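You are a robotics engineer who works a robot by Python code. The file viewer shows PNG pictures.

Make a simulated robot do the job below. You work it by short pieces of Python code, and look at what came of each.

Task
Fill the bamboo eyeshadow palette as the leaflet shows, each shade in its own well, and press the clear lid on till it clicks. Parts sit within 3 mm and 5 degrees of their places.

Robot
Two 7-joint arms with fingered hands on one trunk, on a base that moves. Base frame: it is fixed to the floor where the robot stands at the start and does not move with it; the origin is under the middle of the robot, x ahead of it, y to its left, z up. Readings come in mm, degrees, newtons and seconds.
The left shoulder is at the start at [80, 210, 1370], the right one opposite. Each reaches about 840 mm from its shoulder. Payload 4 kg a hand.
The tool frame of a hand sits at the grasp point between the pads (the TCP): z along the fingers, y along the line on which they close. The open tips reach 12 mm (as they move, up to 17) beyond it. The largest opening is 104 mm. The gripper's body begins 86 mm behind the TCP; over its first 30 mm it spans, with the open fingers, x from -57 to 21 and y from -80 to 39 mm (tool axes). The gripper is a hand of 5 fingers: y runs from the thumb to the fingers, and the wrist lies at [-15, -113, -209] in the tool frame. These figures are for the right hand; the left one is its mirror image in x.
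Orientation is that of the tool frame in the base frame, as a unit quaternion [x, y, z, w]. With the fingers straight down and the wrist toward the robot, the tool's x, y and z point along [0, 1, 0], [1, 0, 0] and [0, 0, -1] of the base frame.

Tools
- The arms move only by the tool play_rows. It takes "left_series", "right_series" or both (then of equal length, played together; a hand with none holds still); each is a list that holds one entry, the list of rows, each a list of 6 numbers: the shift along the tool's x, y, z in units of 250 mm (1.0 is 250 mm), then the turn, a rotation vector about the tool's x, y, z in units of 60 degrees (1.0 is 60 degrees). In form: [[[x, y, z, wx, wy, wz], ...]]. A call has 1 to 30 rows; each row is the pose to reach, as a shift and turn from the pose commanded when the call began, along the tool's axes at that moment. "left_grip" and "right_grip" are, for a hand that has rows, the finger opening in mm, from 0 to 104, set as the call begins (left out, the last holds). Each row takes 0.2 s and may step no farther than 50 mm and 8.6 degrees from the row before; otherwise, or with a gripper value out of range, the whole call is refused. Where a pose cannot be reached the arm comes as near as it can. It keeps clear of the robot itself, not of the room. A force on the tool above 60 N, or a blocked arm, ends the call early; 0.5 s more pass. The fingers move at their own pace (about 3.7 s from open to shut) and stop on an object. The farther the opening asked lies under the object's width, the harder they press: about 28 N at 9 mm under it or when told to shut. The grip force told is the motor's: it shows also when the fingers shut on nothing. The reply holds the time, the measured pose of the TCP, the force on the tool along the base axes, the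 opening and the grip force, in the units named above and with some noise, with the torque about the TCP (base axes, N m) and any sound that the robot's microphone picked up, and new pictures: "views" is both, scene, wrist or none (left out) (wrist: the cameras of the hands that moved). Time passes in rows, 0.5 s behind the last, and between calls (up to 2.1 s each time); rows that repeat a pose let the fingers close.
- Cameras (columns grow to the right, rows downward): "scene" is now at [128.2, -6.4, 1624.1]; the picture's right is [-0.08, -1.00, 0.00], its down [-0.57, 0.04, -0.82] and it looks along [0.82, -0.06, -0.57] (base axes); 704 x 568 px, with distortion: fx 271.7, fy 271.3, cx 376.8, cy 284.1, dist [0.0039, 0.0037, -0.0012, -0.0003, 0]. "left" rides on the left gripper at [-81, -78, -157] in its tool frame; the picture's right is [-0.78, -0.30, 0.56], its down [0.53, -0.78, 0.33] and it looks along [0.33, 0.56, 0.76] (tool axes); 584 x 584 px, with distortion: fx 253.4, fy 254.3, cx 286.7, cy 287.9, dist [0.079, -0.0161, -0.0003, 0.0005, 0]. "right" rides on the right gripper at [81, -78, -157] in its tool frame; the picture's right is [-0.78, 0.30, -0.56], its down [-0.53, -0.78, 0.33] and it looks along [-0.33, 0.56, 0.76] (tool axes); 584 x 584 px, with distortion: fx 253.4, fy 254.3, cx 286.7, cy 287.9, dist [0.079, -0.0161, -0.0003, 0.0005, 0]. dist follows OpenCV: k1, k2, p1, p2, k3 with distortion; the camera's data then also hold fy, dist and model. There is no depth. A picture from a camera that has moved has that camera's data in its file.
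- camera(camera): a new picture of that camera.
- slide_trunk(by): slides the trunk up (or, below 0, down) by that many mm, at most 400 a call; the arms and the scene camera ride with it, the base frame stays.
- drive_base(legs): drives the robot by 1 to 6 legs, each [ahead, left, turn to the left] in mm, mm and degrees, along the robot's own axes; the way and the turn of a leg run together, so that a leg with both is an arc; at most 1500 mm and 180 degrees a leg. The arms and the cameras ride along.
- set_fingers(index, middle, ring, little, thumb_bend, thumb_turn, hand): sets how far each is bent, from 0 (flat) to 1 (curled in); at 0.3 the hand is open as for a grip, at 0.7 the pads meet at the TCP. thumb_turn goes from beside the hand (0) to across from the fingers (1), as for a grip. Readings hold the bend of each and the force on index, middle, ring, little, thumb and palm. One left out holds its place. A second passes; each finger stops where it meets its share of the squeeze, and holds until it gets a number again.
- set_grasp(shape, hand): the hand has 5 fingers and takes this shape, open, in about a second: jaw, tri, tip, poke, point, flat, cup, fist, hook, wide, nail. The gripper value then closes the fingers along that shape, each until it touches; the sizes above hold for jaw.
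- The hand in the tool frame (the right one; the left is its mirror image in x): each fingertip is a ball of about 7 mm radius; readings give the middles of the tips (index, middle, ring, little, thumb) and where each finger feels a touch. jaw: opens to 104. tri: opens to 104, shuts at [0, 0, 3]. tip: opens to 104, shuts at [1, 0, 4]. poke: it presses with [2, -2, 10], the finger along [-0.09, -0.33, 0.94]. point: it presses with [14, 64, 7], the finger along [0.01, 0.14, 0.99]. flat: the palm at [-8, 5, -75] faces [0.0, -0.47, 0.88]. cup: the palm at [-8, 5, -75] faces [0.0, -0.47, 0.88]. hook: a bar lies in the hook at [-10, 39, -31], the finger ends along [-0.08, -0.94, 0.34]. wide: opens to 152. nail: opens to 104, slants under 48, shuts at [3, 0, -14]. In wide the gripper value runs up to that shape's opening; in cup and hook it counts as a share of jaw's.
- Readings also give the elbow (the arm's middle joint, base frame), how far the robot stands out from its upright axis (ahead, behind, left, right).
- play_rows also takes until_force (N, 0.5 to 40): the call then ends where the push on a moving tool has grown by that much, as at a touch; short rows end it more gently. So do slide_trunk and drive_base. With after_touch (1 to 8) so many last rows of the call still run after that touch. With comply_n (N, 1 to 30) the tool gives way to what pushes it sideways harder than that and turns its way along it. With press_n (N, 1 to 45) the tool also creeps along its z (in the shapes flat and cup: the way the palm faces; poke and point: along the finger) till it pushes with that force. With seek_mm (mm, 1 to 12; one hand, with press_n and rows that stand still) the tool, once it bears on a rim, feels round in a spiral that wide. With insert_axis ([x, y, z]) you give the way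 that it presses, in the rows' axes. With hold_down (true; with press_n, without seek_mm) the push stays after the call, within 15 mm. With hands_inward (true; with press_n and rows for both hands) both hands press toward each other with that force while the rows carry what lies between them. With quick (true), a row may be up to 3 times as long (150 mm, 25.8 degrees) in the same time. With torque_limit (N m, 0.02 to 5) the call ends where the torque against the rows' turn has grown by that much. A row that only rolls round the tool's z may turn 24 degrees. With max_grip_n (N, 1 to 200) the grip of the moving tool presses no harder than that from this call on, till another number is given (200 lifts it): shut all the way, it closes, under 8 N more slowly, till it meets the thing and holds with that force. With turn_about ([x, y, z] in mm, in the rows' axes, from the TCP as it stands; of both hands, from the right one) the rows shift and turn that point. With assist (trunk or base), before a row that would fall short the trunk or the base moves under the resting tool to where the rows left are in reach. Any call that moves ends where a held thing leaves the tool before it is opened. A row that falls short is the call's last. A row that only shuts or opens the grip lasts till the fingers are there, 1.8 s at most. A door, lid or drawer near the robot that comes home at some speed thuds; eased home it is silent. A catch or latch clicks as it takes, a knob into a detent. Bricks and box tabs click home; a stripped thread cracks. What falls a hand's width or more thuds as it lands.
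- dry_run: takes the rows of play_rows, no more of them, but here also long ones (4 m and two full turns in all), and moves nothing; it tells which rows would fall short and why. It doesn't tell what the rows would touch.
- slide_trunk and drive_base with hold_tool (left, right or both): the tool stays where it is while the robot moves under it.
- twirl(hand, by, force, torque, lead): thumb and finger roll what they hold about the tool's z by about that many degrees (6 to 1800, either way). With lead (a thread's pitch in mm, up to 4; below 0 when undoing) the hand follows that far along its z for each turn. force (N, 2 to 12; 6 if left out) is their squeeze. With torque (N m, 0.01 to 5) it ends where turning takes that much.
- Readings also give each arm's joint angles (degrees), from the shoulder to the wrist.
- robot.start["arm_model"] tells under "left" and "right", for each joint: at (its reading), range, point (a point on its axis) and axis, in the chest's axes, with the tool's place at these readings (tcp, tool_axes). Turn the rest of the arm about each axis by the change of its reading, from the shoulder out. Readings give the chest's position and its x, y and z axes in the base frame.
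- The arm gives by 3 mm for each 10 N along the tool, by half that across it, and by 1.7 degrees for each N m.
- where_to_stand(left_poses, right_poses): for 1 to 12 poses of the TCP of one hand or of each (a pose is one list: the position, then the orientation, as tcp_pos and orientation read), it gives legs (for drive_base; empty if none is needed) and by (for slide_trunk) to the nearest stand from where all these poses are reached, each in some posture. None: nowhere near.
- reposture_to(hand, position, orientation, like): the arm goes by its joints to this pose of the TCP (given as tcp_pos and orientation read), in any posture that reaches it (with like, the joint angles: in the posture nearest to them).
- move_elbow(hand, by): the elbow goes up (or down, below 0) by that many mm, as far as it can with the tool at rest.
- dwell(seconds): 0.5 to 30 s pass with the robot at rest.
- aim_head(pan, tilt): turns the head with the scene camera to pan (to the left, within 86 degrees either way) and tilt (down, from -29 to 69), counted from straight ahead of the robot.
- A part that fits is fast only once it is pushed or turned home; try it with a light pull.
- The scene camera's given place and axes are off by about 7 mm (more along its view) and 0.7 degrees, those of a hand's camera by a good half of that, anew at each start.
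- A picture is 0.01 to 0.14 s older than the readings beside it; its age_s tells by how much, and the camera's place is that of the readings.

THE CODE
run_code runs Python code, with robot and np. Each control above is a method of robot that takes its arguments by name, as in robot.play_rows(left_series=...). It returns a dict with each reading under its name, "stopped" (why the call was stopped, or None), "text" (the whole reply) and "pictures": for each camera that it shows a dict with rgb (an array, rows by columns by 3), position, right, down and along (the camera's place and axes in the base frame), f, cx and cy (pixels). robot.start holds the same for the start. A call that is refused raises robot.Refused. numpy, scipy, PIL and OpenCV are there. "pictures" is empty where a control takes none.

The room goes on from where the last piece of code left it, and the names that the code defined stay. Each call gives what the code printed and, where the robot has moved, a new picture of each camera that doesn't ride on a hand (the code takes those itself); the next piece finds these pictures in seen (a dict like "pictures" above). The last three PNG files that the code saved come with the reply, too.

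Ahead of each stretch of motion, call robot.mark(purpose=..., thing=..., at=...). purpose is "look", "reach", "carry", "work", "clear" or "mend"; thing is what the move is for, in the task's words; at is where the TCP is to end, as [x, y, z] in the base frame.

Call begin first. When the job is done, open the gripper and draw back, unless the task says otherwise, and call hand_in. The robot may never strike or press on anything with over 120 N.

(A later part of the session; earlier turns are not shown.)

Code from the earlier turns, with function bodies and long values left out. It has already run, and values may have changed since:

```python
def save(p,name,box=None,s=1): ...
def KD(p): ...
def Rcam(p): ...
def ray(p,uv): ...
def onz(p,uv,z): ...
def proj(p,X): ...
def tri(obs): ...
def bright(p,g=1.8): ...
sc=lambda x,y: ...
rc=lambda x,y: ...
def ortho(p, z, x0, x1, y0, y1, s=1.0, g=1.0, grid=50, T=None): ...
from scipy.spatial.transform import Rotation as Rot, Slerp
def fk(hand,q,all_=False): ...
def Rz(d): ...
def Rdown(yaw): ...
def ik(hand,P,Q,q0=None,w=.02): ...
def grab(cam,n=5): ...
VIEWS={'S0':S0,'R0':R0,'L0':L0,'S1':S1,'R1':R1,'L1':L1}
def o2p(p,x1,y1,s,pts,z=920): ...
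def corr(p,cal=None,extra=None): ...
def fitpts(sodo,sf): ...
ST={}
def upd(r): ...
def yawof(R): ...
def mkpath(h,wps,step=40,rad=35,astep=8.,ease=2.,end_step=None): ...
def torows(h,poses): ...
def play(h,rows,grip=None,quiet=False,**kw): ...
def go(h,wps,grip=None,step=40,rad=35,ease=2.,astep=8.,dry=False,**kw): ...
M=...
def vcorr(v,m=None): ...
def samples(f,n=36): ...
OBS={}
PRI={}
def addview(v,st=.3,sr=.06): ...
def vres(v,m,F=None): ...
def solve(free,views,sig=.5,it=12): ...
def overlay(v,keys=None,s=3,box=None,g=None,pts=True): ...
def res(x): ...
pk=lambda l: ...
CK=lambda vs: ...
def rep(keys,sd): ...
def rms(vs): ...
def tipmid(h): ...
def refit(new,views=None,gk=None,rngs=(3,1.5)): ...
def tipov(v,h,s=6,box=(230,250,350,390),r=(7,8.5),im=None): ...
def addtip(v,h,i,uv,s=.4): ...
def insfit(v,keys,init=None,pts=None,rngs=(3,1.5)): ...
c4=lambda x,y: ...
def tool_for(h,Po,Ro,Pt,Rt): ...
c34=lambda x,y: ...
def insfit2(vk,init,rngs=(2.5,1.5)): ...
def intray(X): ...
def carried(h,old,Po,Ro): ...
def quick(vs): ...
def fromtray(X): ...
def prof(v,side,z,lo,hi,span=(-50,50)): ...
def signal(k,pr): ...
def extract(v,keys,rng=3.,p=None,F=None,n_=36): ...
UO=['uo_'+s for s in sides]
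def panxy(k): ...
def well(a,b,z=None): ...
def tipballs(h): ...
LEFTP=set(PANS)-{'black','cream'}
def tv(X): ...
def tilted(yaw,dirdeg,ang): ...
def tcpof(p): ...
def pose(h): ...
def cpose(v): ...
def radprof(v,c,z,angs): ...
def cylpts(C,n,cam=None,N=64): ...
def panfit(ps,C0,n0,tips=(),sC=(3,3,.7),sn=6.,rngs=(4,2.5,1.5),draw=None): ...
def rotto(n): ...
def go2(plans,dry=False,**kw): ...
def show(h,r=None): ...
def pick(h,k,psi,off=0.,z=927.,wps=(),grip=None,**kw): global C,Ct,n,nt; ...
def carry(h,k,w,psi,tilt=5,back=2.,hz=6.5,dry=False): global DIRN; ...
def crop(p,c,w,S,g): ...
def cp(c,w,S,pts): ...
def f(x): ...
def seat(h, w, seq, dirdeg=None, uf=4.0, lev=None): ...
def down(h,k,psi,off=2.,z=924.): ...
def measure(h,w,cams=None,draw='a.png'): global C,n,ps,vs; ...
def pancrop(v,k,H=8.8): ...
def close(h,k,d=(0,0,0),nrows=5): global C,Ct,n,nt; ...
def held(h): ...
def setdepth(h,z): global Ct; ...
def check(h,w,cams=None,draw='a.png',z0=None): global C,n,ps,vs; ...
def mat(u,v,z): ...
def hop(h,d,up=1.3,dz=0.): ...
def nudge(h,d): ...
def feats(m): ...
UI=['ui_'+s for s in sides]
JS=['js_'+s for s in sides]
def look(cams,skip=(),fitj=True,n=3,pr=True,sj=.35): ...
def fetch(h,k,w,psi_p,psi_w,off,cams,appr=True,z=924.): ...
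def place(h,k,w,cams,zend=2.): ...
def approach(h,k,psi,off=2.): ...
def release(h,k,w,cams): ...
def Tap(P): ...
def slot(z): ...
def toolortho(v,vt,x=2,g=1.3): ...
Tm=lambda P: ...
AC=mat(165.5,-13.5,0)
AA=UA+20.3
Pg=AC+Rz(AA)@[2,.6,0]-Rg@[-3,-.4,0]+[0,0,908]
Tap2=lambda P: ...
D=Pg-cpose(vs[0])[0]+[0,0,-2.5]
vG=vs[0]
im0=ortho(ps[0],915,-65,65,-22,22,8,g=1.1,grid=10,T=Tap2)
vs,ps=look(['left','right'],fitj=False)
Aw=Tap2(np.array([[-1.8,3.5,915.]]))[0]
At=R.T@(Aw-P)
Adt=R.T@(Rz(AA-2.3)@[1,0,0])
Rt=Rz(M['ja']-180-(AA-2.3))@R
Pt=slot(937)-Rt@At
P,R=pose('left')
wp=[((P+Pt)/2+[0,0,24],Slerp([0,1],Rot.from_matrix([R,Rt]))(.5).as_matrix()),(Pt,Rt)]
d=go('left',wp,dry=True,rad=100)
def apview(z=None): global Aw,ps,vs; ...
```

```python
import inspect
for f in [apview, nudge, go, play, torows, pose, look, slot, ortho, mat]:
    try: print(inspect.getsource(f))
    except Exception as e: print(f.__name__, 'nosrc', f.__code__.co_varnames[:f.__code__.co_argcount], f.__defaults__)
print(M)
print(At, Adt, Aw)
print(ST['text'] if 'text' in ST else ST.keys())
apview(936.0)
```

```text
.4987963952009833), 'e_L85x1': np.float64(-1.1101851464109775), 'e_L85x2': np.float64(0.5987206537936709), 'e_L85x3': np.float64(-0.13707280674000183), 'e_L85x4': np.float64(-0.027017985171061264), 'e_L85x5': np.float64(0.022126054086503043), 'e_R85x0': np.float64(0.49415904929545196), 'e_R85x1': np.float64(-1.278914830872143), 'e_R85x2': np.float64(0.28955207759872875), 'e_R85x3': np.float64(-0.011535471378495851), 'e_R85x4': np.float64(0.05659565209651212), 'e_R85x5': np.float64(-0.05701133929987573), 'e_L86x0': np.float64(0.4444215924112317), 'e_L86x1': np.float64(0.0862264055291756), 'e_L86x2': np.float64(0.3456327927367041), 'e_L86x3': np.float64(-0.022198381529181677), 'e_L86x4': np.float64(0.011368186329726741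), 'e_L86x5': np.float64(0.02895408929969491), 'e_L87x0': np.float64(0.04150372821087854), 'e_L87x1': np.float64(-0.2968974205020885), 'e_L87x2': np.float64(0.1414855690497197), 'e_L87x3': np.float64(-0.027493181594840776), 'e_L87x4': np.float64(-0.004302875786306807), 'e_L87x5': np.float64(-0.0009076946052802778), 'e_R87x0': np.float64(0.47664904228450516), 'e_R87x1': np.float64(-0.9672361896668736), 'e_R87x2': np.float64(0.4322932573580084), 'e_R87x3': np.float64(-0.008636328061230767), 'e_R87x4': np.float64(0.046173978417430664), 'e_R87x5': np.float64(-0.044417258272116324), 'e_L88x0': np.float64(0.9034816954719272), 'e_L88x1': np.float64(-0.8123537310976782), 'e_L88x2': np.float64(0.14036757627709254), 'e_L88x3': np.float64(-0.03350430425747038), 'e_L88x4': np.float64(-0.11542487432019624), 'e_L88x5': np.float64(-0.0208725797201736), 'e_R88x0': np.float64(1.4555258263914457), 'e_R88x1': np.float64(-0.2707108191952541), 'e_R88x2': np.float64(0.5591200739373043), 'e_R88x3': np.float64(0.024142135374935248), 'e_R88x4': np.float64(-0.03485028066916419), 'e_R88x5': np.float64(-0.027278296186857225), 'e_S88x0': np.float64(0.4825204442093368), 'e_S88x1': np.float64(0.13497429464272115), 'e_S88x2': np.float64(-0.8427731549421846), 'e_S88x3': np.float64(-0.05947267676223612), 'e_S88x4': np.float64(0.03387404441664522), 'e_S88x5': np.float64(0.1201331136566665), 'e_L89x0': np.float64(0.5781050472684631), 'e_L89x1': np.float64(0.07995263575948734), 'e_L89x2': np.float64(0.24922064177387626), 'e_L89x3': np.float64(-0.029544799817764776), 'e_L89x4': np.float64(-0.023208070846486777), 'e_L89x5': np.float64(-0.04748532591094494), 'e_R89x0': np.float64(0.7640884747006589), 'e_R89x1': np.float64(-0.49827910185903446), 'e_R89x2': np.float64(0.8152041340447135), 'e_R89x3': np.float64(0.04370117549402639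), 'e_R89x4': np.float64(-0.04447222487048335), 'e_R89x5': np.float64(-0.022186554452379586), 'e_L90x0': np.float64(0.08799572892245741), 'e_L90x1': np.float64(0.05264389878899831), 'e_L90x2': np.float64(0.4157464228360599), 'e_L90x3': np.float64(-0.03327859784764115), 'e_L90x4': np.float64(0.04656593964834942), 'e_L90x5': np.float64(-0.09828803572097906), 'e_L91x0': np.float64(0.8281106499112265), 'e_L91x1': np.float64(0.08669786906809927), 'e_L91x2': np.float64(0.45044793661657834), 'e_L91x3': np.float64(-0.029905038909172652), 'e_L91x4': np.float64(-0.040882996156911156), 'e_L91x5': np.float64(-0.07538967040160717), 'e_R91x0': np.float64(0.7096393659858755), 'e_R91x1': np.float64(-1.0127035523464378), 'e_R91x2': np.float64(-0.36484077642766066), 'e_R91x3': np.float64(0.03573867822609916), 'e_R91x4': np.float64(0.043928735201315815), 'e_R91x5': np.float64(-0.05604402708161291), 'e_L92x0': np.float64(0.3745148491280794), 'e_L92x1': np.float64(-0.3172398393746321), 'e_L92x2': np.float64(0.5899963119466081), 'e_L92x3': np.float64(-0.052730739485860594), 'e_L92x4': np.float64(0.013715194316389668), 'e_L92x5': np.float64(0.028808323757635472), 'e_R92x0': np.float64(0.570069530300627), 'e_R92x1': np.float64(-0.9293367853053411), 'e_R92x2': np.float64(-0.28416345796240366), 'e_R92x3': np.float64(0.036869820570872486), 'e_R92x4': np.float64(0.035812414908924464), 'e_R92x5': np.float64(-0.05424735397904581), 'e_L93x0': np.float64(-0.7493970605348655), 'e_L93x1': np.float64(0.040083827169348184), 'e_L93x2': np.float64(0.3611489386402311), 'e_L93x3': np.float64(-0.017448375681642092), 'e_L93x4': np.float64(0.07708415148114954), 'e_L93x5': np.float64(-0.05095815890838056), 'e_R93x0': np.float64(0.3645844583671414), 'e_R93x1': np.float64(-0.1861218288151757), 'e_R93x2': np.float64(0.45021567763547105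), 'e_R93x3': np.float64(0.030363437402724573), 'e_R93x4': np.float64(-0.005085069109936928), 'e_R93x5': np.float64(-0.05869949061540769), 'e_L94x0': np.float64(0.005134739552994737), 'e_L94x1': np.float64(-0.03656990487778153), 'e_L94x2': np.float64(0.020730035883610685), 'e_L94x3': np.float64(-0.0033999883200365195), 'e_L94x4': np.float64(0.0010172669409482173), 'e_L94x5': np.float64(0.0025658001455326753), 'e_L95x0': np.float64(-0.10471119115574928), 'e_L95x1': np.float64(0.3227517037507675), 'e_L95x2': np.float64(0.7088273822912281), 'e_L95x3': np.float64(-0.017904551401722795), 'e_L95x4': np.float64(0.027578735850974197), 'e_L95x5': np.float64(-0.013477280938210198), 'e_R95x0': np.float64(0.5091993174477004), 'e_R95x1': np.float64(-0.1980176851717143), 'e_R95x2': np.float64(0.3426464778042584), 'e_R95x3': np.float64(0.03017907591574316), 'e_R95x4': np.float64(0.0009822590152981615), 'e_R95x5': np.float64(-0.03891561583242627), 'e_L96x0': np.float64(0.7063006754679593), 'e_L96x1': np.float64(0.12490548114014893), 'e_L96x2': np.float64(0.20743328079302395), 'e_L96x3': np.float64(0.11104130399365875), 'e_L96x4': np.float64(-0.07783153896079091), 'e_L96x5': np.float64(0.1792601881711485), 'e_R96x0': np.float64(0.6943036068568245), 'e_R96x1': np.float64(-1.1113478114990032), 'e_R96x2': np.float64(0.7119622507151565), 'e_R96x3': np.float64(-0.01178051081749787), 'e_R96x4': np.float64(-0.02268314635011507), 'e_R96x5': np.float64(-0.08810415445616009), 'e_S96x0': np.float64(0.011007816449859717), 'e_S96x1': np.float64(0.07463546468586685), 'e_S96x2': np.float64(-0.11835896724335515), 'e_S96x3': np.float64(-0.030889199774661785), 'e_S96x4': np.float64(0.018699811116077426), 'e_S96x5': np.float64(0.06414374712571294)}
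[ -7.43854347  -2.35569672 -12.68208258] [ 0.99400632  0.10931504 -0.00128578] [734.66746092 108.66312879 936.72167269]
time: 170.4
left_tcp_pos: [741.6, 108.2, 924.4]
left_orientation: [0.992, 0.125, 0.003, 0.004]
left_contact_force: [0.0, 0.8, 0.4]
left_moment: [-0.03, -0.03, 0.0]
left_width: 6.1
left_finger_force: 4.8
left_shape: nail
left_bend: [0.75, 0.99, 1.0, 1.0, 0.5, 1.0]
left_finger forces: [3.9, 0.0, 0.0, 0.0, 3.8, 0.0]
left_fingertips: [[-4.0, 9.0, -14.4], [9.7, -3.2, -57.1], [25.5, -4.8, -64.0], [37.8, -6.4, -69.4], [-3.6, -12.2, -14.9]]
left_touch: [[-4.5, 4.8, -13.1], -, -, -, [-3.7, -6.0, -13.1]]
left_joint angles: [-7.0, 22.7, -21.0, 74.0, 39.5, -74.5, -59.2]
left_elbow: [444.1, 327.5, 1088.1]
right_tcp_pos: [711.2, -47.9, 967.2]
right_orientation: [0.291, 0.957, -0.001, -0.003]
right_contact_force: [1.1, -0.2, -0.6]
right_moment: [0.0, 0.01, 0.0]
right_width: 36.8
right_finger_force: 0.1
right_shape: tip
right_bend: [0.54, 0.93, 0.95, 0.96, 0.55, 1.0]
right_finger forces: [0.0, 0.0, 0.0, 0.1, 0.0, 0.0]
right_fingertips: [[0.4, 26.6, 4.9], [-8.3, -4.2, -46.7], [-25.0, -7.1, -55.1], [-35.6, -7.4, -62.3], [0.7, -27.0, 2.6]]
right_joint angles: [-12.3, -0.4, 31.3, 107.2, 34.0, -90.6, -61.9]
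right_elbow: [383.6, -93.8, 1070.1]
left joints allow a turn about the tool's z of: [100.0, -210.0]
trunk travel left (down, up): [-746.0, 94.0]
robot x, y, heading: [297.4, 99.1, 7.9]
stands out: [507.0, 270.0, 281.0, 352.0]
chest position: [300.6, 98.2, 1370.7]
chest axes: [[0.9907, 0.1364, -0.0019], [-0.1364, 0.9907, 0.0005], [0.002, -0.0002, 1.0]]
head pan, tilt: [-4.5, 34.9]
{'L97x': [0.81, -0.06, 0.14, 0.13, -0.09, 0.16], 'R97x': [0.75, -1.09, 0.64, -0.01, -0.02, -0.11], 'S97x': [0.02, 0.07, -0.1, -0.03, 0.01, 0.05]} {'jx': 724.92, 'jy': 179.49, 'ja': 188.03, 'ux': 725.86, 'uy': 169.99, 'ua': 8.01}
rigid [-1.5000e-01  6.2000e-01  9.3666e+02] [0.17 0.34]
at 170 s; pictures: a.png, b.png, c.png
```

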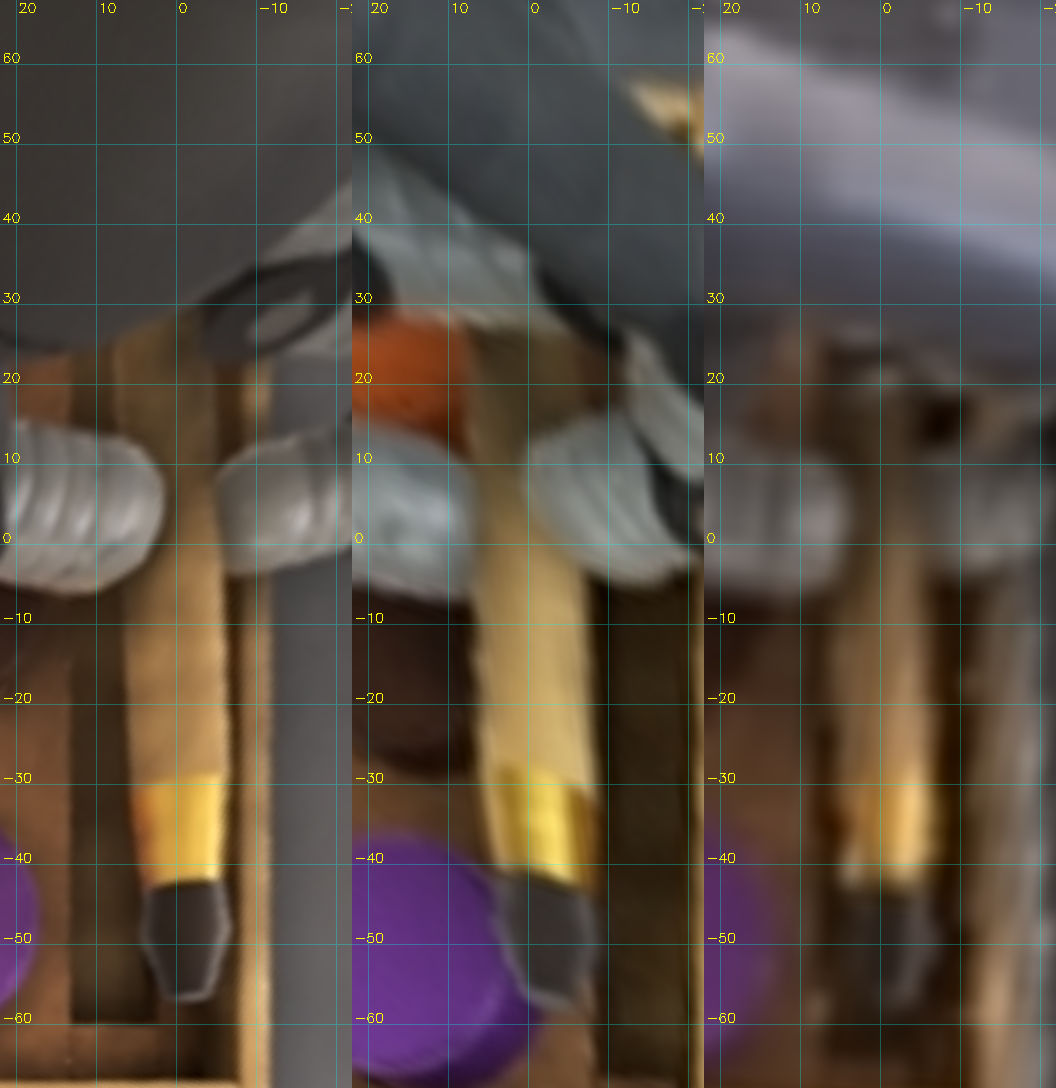

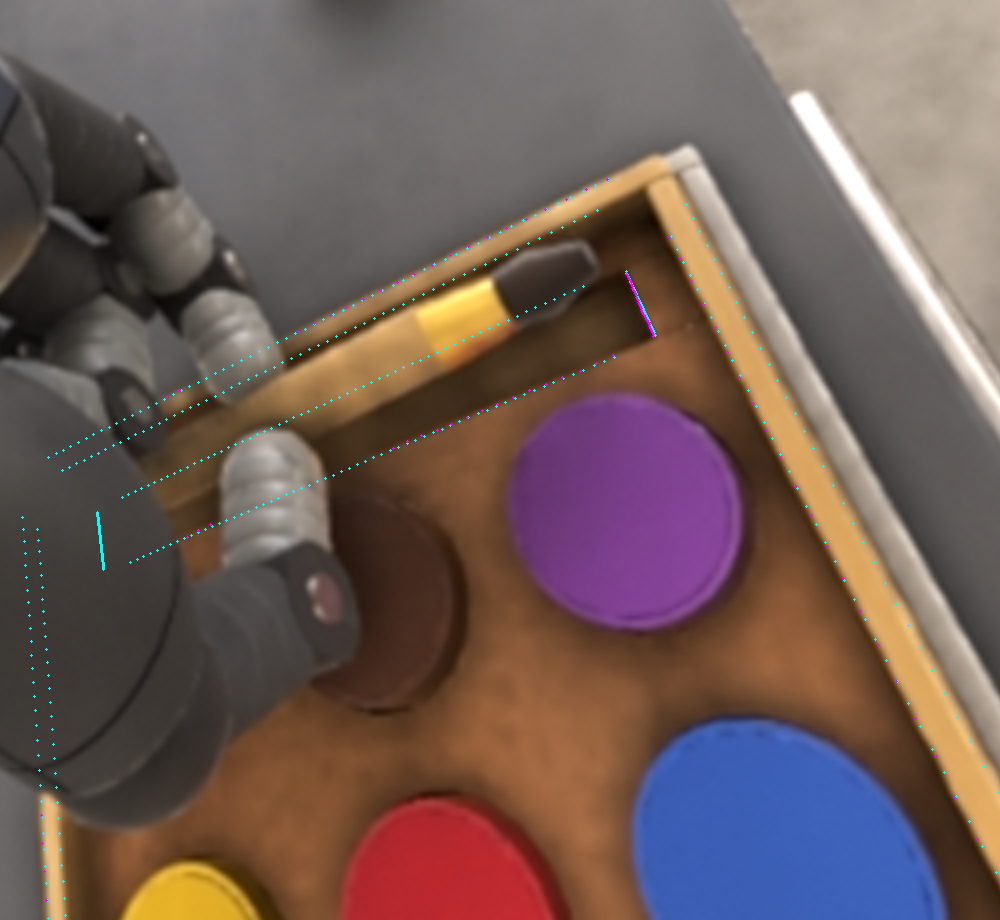

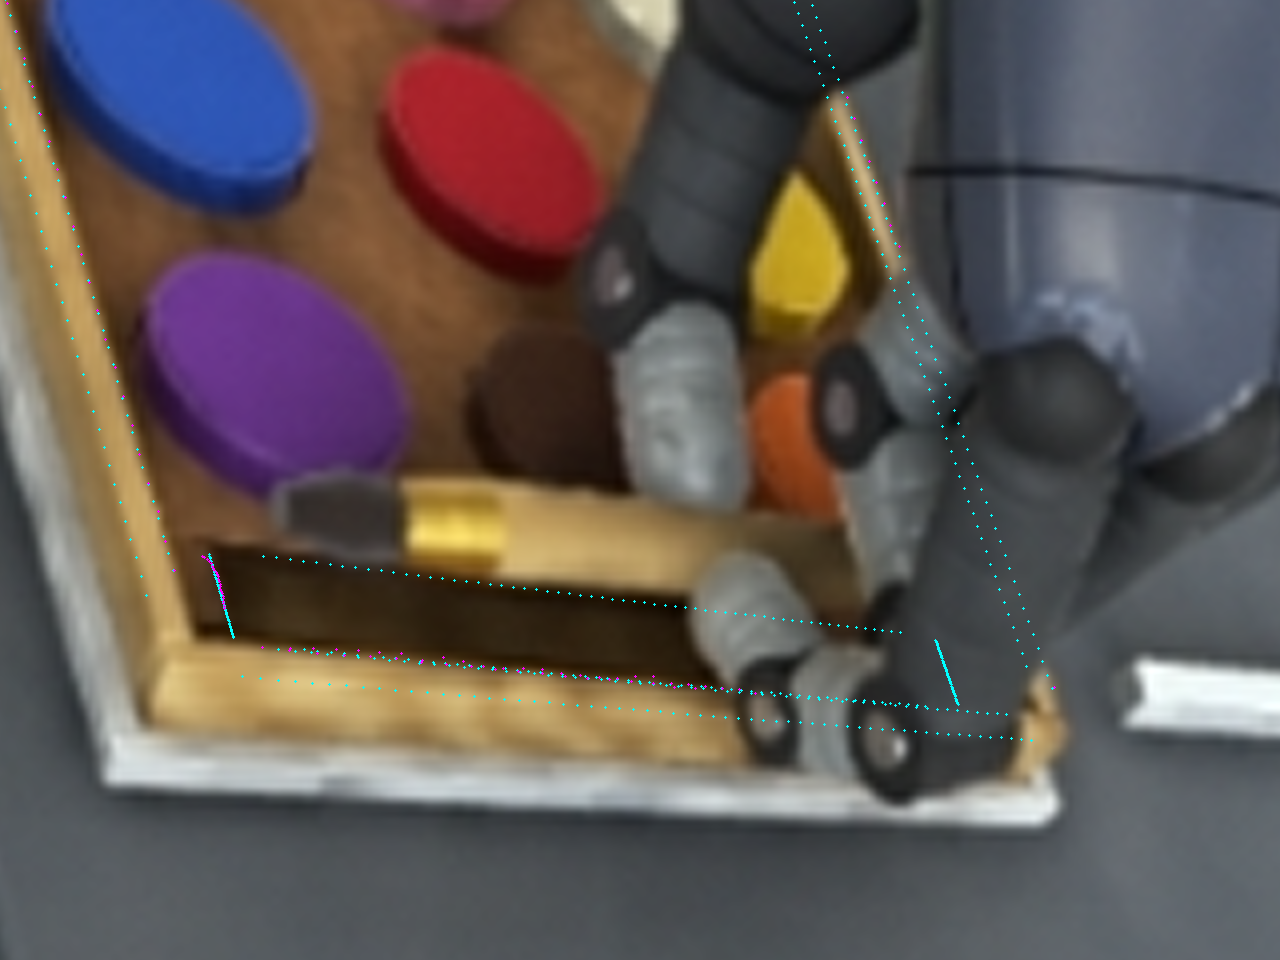

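```python
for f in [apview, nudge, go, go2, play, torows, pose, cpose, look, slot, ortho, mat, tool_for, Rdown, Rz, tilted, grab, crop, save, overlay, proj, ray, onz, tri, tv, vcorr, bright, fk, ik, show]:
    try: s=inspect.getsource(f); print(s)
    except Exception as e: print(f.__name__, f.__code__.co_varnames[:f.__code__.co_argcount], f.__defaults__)
print({k:round(float(v),2) for k,v in M.items() if not k.startswith('e_')})
print(pose('left'), slot(936))
print(Rdown(-75.7))
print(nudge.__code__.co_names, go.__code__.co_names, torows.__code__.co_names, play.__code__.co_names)
```

```text
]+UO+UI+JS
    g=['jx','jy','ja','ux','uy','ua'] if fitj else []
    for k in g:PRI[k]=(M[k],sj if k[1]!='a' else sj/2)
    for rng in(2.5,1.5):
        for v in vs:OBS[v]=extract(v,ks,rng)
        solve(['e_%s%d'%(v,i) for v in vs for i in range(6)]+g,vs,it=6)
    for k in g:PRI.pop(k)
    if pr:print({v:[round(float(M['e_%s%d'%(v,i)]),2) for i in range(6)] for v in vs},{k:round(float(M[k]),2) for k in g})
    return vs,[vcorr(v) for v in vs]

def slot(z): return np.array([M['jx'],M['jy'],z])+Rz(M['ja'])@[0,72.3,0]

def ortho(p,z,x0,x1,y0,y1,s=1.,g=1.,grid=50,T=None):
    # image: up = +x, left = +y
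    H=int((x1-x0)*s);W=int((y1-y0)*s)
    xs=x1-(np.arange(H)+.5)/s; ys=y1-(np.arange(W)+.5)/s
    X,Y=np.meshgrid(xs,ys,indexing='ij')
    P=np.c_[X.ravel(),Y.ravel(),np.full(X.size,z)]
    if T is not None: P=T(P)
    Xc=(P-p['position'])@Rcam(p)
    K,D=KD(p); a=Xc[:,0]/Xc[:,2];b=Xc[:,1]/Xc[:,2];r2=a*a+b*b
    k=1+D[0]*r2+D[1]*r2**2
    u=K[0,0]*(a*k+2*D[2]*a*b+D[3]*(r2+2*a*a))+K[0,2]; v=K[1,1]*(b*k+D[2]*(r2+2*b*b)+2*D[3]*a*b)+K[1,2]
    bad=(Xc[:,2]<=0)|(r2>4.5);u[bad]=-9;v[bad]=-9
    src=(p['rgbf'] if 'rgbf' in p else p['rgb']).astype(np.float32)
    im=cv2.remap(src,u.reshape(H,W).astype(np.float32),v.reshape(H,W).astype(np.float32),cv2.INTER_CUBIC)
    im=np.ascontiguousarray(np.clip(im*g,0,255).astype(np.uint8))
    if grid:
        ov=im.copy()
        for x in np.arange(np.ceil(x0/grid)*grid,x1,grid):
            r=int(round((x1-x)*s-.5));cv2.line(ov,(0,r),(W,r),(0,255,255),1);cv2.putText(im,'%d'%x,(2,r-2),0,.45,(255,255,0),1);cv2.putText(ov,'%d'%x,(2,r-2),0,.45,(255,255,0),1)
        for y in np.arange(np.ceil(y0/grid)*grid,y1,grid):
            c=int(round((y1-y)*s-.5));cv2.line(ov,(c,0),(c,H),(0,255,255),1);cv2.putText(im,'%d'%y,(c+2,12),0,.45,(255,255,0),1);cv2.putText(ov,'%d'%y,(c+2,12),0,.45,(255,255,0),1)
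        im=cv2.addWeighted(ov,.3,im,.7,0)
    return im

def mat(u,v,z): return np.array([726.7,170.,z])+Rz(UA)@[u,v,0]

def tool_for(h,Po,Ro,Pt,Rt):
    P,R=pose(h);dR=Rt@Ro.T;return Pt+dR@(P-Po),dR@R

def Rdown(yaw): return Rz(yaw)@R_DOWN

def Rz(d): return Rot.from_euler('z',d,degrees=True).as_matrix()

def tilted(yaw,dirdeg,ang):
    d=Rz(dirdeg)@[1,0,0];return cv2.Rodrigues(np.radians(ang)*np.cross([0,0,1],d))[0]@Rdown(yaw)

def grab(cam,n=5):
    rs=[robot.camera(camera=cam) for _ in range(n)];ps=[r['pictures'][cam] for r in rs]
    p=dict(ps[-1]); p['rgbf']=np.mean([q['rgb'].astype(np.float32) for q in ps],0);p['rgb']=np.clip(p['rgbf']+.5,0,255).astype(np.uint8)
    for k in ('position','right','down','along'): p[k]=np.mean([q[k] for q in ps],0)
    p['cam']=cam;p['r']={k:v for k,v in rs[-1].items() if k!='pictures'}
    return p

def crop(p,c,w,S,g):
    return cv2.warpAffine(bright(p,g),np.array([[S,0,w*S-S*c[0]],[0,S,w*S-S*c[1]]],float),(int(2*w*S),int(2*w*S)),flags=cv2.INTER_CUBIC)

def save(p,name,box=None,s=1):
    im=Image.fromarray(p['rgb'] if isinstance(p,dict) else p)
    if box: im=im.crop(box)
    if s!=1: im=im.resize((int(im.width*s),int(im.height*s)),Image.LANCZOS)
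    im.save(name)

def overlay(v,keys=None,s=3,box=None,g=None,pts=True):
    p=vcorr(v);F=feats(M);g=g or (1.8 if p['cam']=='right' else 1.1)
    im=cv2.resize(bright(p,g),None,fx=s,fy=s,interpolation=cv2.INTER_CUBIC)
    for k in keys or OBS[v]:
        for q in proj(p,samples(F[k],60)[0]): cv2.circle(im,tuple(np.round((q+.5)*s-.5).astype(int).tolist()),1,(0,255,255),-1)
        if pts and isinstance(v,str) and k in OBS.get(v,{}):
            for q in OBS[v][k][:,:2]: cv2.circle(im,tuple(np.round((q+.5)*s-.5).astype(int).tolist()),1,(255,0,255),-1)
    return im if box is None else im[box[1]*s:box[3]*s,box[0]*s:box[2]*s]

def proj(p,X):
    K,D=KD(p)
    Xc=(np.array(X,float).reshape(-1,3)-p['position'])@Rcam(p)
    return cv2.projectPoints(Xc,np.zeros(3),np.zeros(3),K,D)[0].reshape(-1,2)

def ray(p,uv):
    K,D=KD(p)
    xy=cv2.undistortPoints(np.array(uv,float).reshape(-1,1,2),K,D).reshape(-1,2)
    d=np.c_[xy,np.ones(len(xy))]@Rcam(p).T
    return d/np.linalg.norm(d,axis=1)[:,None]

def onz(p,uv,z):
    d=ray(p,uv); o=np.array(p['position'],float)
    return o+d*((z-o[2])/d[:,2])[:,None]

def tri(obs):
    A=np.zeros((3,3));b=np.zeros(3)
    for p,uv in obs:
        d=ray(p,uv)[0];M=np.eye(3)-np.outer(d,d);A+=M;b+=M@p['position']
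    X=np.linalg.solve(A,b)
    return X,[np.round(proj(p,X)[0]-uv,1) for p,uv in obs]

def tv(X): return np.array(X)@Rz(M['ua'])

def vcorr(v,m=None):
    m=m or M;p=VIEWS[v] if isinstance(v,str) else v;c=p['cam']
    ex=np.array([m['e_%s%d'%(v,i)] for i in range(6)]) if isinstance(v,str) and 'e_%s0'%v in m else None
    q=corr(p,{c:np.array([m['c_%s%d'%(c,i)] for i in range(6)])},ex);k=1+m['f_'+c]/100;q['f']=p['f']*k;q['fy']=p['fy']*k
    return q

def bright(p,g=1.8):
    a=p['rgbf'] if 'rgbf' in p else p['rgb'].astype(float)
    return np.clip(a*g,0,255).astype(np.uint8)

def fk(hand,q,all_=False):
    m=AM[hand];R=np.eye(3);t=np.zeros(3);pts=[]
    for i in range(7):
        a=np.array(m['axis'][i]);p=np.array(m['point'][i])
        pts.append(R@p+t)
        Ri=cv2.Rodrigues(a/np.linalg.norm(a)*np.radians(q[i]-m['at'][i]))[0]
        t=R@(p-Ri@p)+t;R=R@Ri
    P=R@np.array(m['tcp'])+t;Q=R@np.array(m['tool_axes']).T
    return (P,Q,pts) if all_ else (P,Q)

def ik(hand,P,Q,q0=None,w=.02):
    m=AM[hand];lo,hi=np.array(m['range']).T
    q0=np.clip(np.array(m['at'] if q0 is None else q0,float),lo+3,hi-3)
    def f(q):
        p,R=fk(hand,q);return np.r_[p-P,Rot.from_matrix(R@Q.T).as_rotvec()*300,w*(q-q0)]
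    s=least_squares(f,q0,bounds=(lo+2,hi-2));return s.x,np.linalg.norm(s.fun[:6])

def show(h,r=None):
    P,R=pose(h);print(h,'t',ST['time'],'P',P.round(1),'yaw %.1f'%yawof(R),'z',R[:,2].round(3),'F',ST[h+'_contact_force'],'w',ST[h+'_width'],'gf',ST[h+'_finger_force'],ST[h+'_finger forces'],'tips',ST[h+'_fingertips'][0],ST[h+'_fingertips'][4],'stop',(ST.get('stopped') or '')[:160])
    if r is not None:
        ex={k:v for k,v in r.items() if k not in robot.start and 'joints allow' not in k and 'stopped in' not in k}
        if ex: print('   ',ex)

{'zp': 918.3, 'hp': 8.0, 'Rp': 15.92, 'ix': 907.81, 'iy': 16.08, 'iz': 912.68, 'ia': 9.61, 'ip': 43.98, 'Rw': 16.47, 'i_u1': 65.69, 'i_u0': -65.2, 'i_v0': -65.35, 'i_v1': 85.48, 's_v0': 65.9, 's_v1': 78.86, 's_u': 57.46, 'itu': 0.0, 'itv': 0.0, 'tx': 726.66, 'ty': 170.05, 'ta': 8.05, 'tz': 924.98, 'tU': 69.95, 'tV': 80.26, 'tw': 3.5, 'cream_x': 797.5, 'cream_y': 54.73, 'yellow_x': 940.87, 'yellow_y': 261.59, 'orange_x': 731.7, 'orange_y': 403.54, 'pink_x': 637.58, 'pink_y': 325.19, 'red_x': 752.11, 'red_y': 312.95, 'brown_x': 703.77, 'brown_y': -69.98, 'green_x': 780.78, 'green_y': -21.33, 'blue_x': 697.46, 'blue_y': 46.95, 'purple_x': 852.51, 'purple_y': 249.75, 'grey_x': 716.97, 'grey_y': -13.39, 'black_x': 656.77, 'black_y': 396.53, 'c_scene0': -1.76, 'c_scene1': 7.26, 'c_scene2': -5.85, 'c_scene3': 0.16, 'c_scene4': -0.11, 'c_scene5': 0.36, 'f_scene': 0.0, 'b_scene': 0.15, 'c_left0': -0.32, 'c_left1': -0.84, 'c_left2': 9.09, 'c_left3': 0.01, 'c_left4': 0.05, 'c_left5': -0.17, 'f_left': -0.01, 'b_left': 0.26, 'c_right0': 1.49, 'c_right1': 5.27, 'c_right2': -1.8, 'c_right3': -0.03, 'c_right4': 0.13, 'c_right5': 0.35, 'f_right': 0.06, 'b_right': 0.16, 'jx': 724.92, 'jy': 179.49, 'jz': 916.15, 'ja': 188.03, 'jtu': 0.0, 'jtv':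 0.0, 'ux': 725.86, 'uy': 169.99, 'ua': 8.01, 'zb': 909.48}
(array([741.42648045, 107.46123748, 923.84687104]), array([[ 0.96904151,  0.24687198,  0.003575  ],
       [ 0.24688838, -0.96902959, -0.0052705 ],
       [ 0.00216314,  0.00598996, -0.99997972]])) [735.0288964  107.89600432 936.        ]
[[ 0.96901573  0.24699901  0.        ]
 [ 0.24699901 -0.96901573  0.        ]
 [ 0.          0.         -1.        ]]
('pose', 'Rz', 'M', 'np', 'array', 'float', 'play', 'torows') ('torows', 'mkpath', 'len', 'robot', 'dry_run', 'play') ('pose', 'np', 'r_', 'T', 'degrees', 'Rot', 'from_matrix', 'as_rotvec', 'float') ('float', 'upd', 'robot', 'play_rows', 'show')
at 170 s; pictures: none, as the robot has not moved
```

```python
P,R=pose('left')
A0=P+R@At
dR=Rz(-2.2)
A1=A0+Rz(M['ua'])@[0.8,-0.3,-4.0]
P1=A1+dR@(P-A0);R1=dR@R
robot.mark(purpose='carry',thing='applicator',at=P1.round(1).tolist())
r=play('left',torows('left',[(P+(P1-P)*[.7,.7,.4],Rz(-1.5)@R),(P1,R1)]))
apview(931.8)
```

```text
left t 171.1 P [744.3 109.5 920.2] yaw -78.1 z [ 0.005 -0.005 -1.   ] F [0.1, 0.3, 0.3] w 6.1 gf 5.2 [3.9, 0.1, 0.1, 0.0, 3.8, 0.1] tips [-4.0, 9.0, -14.4] [-3.6, -12.2, -14.9] stop 
    {'left_touch': [[-3.6, 4.5, -12.5], None, None, None, [-4.5, -6.5, -13.2]]}
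{'L98x': [-0.02, -1.97, -0.36, -0.2, 0.06, 0.08], 'R98x': [0.89, -1.02, 0.52, -0.01, -0.03, -0.15], 'S98x': [0.09, 0.06, -0.11, -0.03, -0.0, 0.03]} {'jx': 724.94, 'jy': 179.53, 'ja': 187.94, 'ux': 726.06, 'uy': 170.02, 'ua': 7.98}
rigid [ 1.4800e+00 -9.0000e-02  9.3262e+02] [-2.24  0.23]
at 171 s; pictures: scene, a.png, b.png, c.png
```

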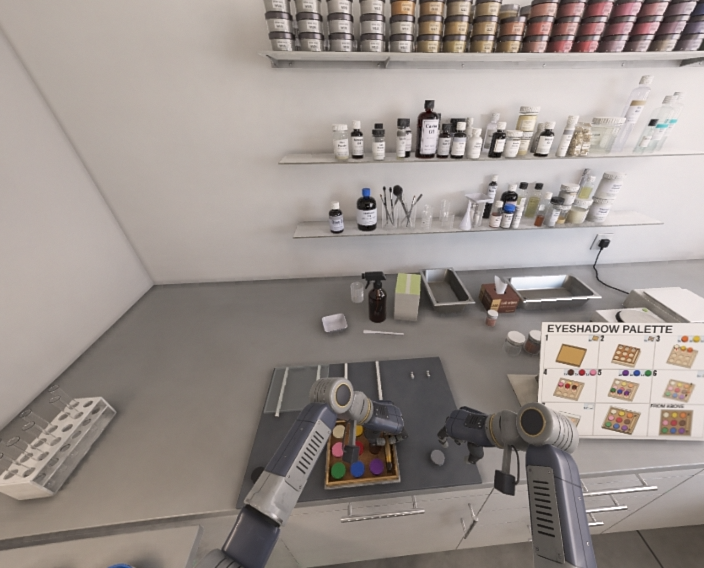

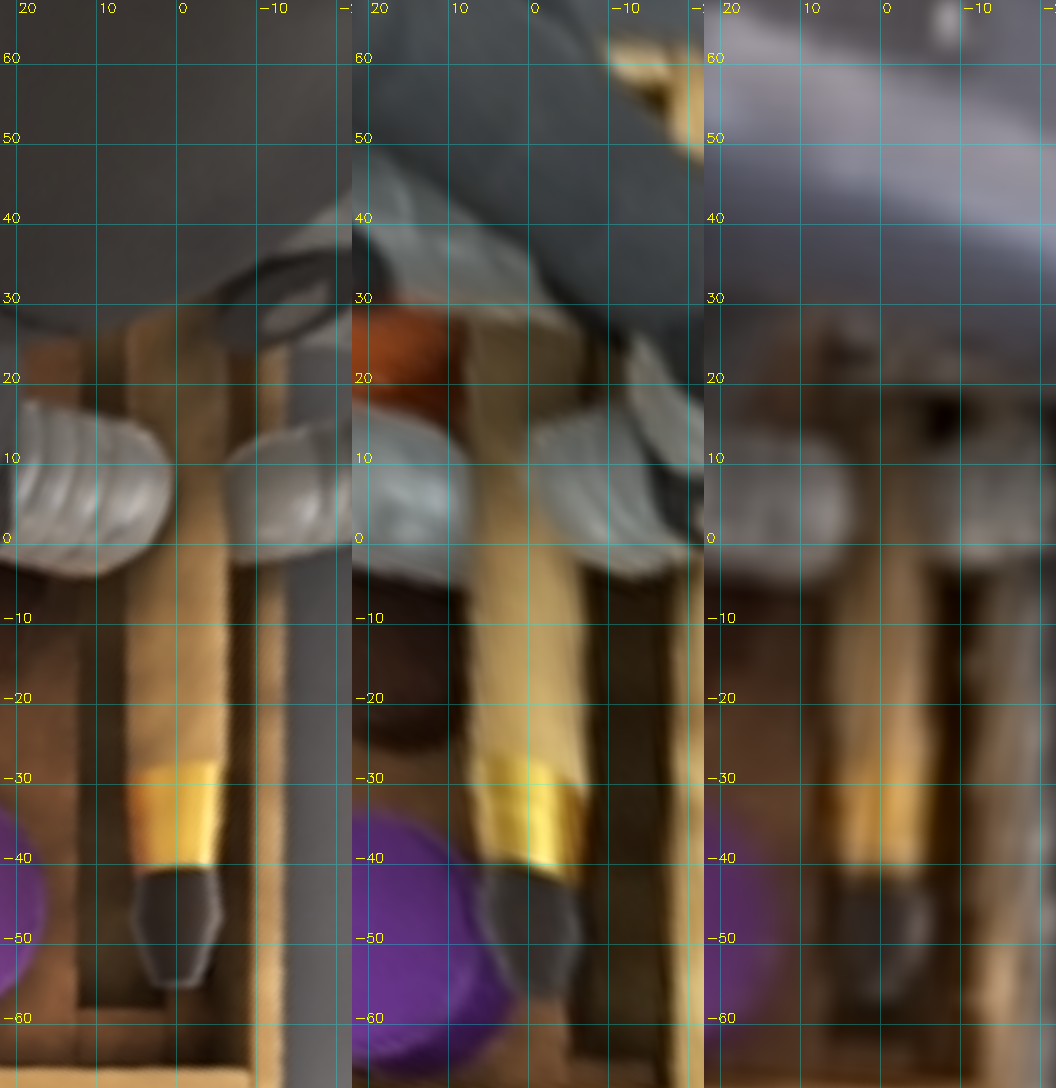

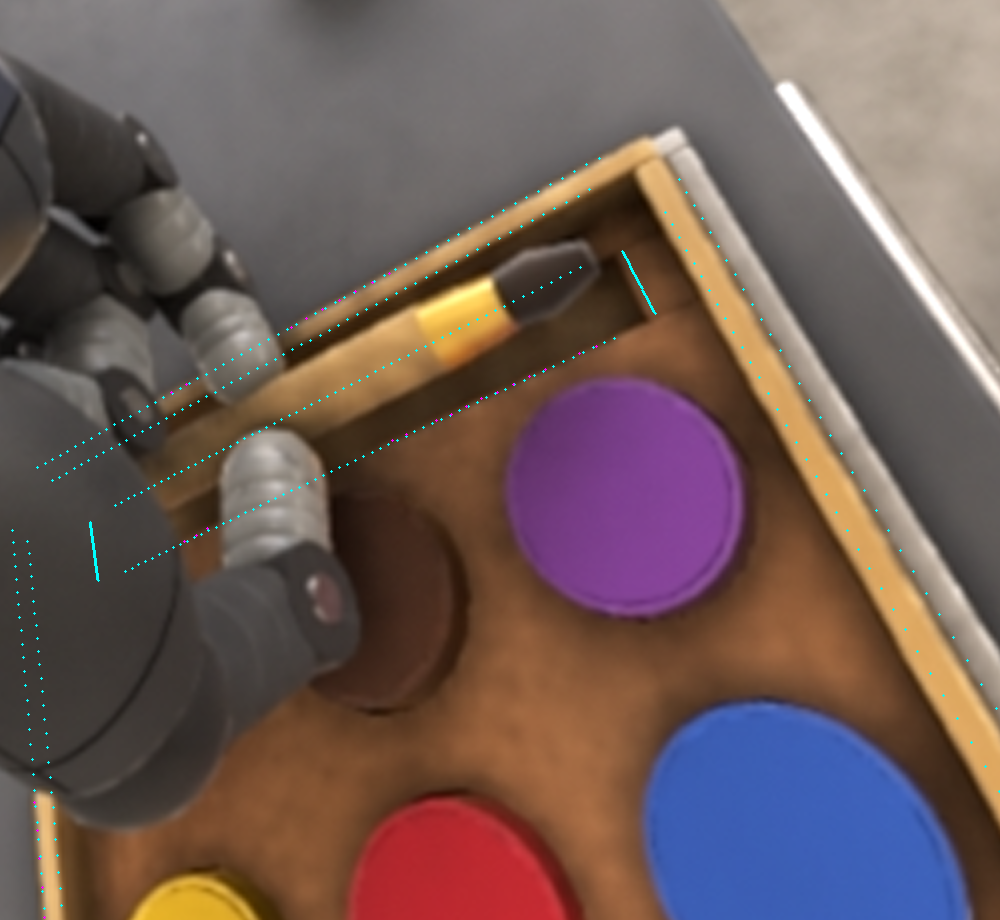

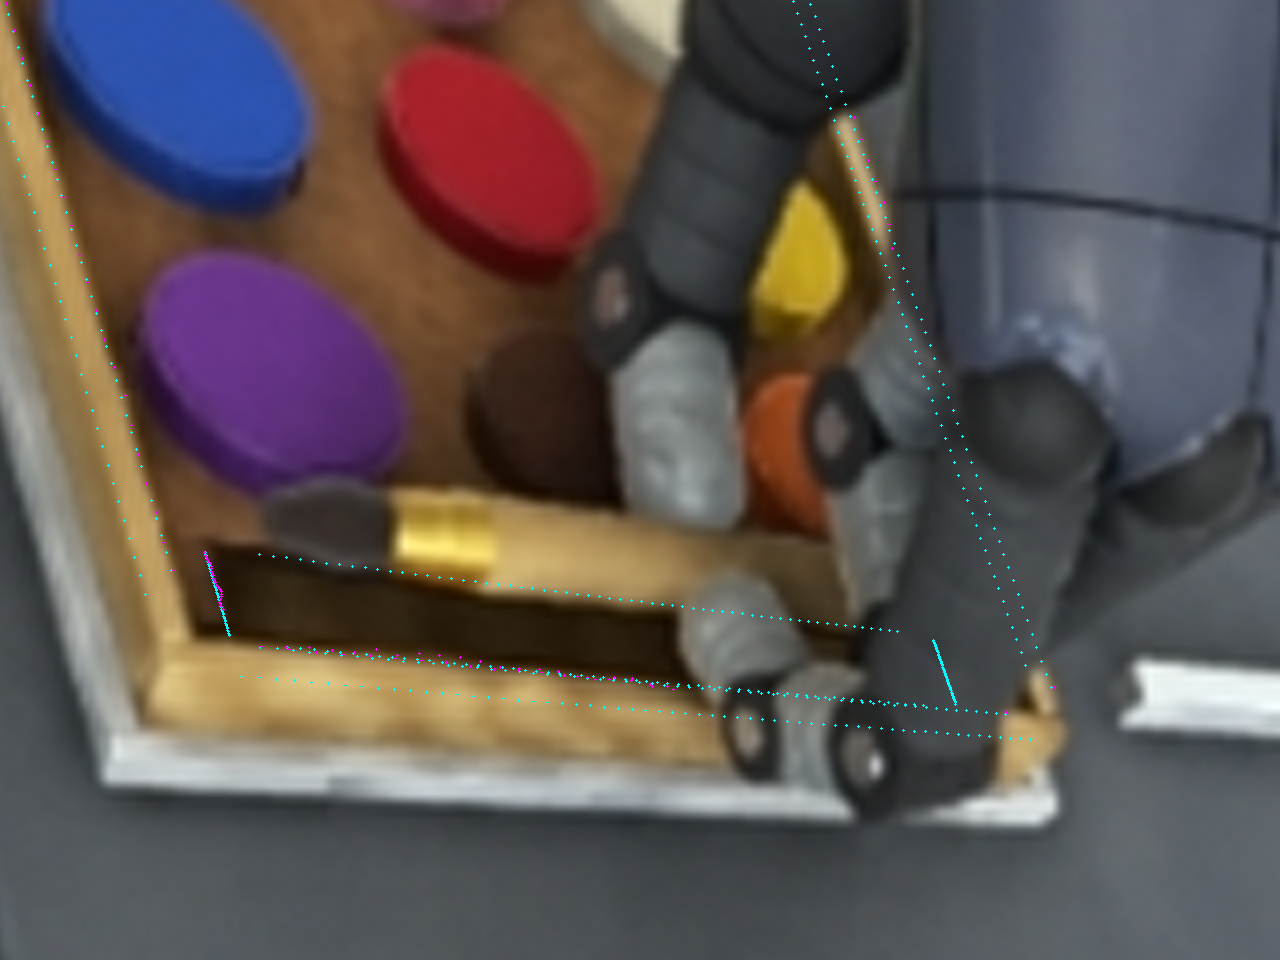

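```python
def refit(v,e0=None,rngs=(5,3.5,2.5,1.5)):
    ks=pk(sorted(LEFTP))+UO+UI+JS
    if e0 is not None:
        for i in range(6):M['e_%s%d'%(v,i)]=e0[i]
    for i in range(3):PRI['e_%s%d'%(v,i)]=(0,1.5)
    for rng in rngs:
        OBS[v]=extract(v,ks,rng);solve(['e_%s%d'%(v,i) for i in range(6)],[v],it=6)
    print(v,[round(float(M['e_%s%d'%(v,i)]),2) for i in range(6)],{k:len(o) for k,o in OBS[v].items()})
print(PRI.get('e_L98x0'))
refit('L98x',[-1.2,-2,0,0,0,0],(3,2.5,1.5))
ps=[vcorr(v) for v in vs]
Tsl=lambda P:(P*[1,1,0])@Rz(M['ja']-180).T+slot(0)+P*[0,0,1]
save(np.hstack([ortho(p,932,-68,68,-22,22,8,g=g,grid=10,T=Tsl) for p,g in zip(ps,(1.1,2,1.2))]),'a.png')
save(overlay(vs[0],JS+UI+UO,3,(180,200,520,560),g=1.2),'b.png')
P,R=cpose(vs[0]);print(tv(P+R@At-slot(0)))
```

```text
(0, 0.6)
L98x [-1.53, -2.67, 0.85, 0.02, 0.02, 0.31] {'p_grey': 19, 'uo_far': 17, 'uo_right': 19, 'ui_near': 31, 'js_far': 35, 'js_right': 17}
[3.32973032e-01 2.67159611e-01 9.33661475e+02]
at 171 s; pictures: a.png, b.png
```

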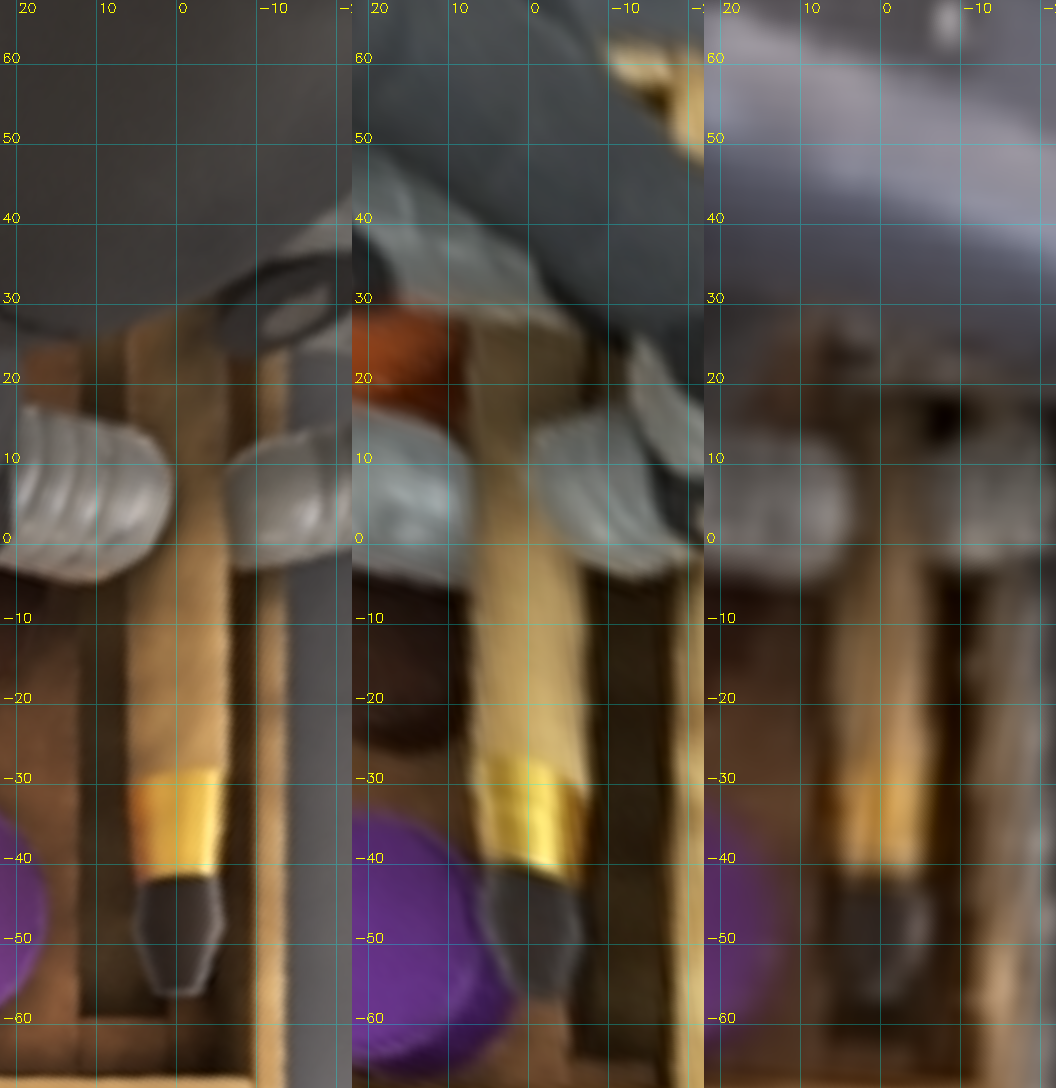

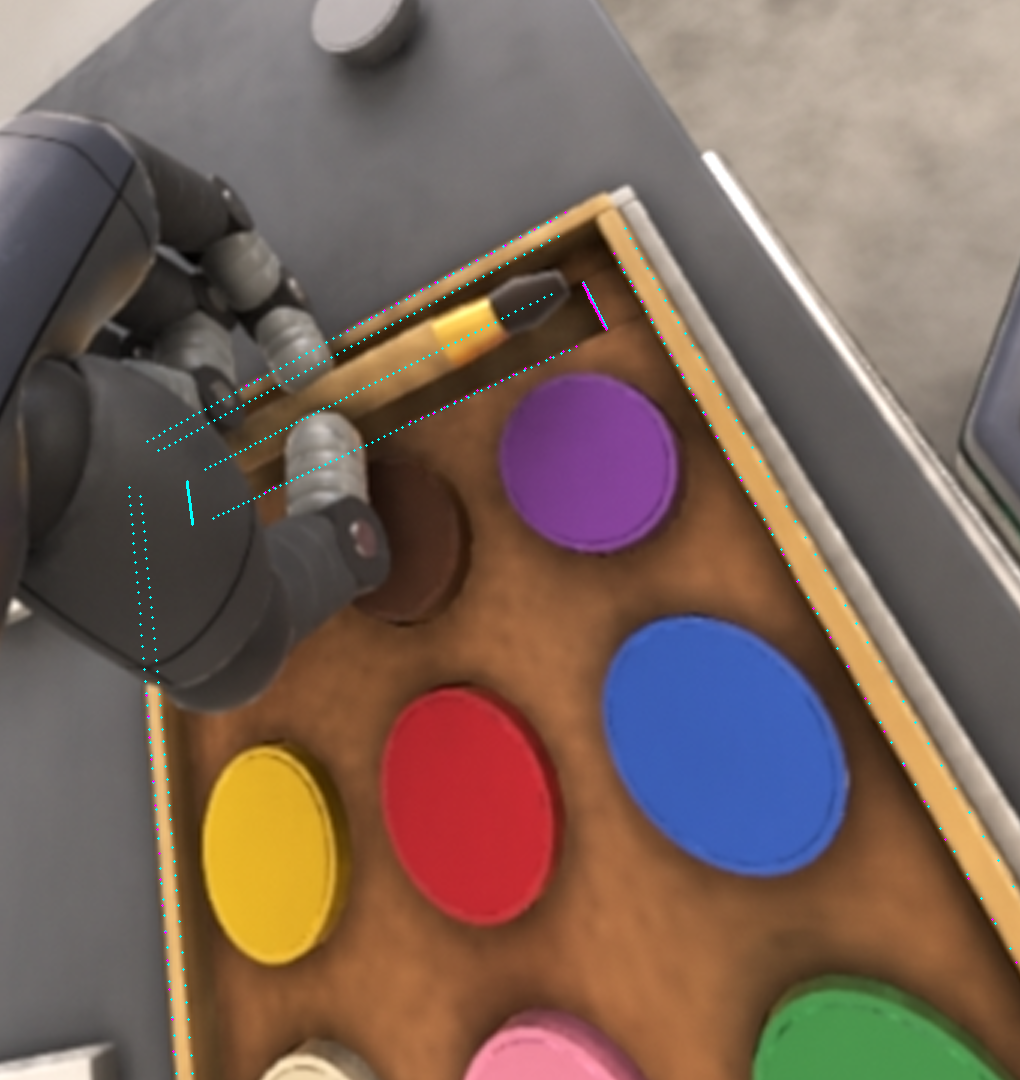

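```python
P,R=pose('left')
robot.mark(purpose='carry',thing='applicator',at=(P-[0,0,5]).round(1).tolist())
r=play('left',torows('left',[(P-[0,0,d],R) for d in np.arange(1,5.1,.8)]),until_force=1.5)
def apview2(z=None):
    global vs,ps
    vs,ps=look(['left','right','scene'],n=5,fitj=False)
    refit(vs[0]);ps=[vcorr(v) for v in vs]
    P,R=cpose(vs[0]);A=P+R@At;print(tv(A-slot(0)).round(2))
    save(np.hstack([ortho(p,z or A[2]-1.2,-68,68,-22,22,8,g=g,grid=10,T=Tsl) for p,g in zip(ps,(1.1,2,1.2))]),'a.png')
    save(overlay(vs[0],JS+UI+UO,4,(220,230,470,460),g=1.2),'b.png');save(overlay(vs[1],JS+UI+UO,8,(170,120,330,240),g=2),'c.png')
apview2()
```

```text
left t 172.1 P [743.2 108.2 919. ] yaw -77.9 z [ 0.004 -0.005 -1.   ] F [0.0, 0.5, 1.3] w 6.2 gf 4.7 [5.3, 0.0, 0.0, 0.1, 4.1, 0.0] tips [-4.0, 9.0, -14.4] [-3.6, -12.2, -14.9] stop stopped in row 3 (left hand): the force on the tool changed by as much as was asked; the commanded pose now lies on the row's line, as far along as the tool got
    {'left_touch': [[-4.4, 6.5, -10.5], None, None, None, [-4.0, -5.8, -13.1]]}
{'L99x': [0.51, -1.15, 0.35, 0.03, -0.03, -0.16], 'R99x': [0.85, -1.16, 0.54, 0.02, -0.04, -0.15], 'S99x': [0.1, 0.08, -0.1, -0.02, -0.01, 0.03]} {}
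L99x [0.61, -1.26, 0.45, 0.07, 0.01, -0.15] {'p_grey': 19, 'uo_far': 17, 'uo_right': 18, 'ui_near': 31, 'js_far': 36, 'js_right': 15}
[ 8.2000e-01 -3.2000e-01  9.3196e+02]
at 172 s; pictures: scene, a.png, b.png, c.png
```

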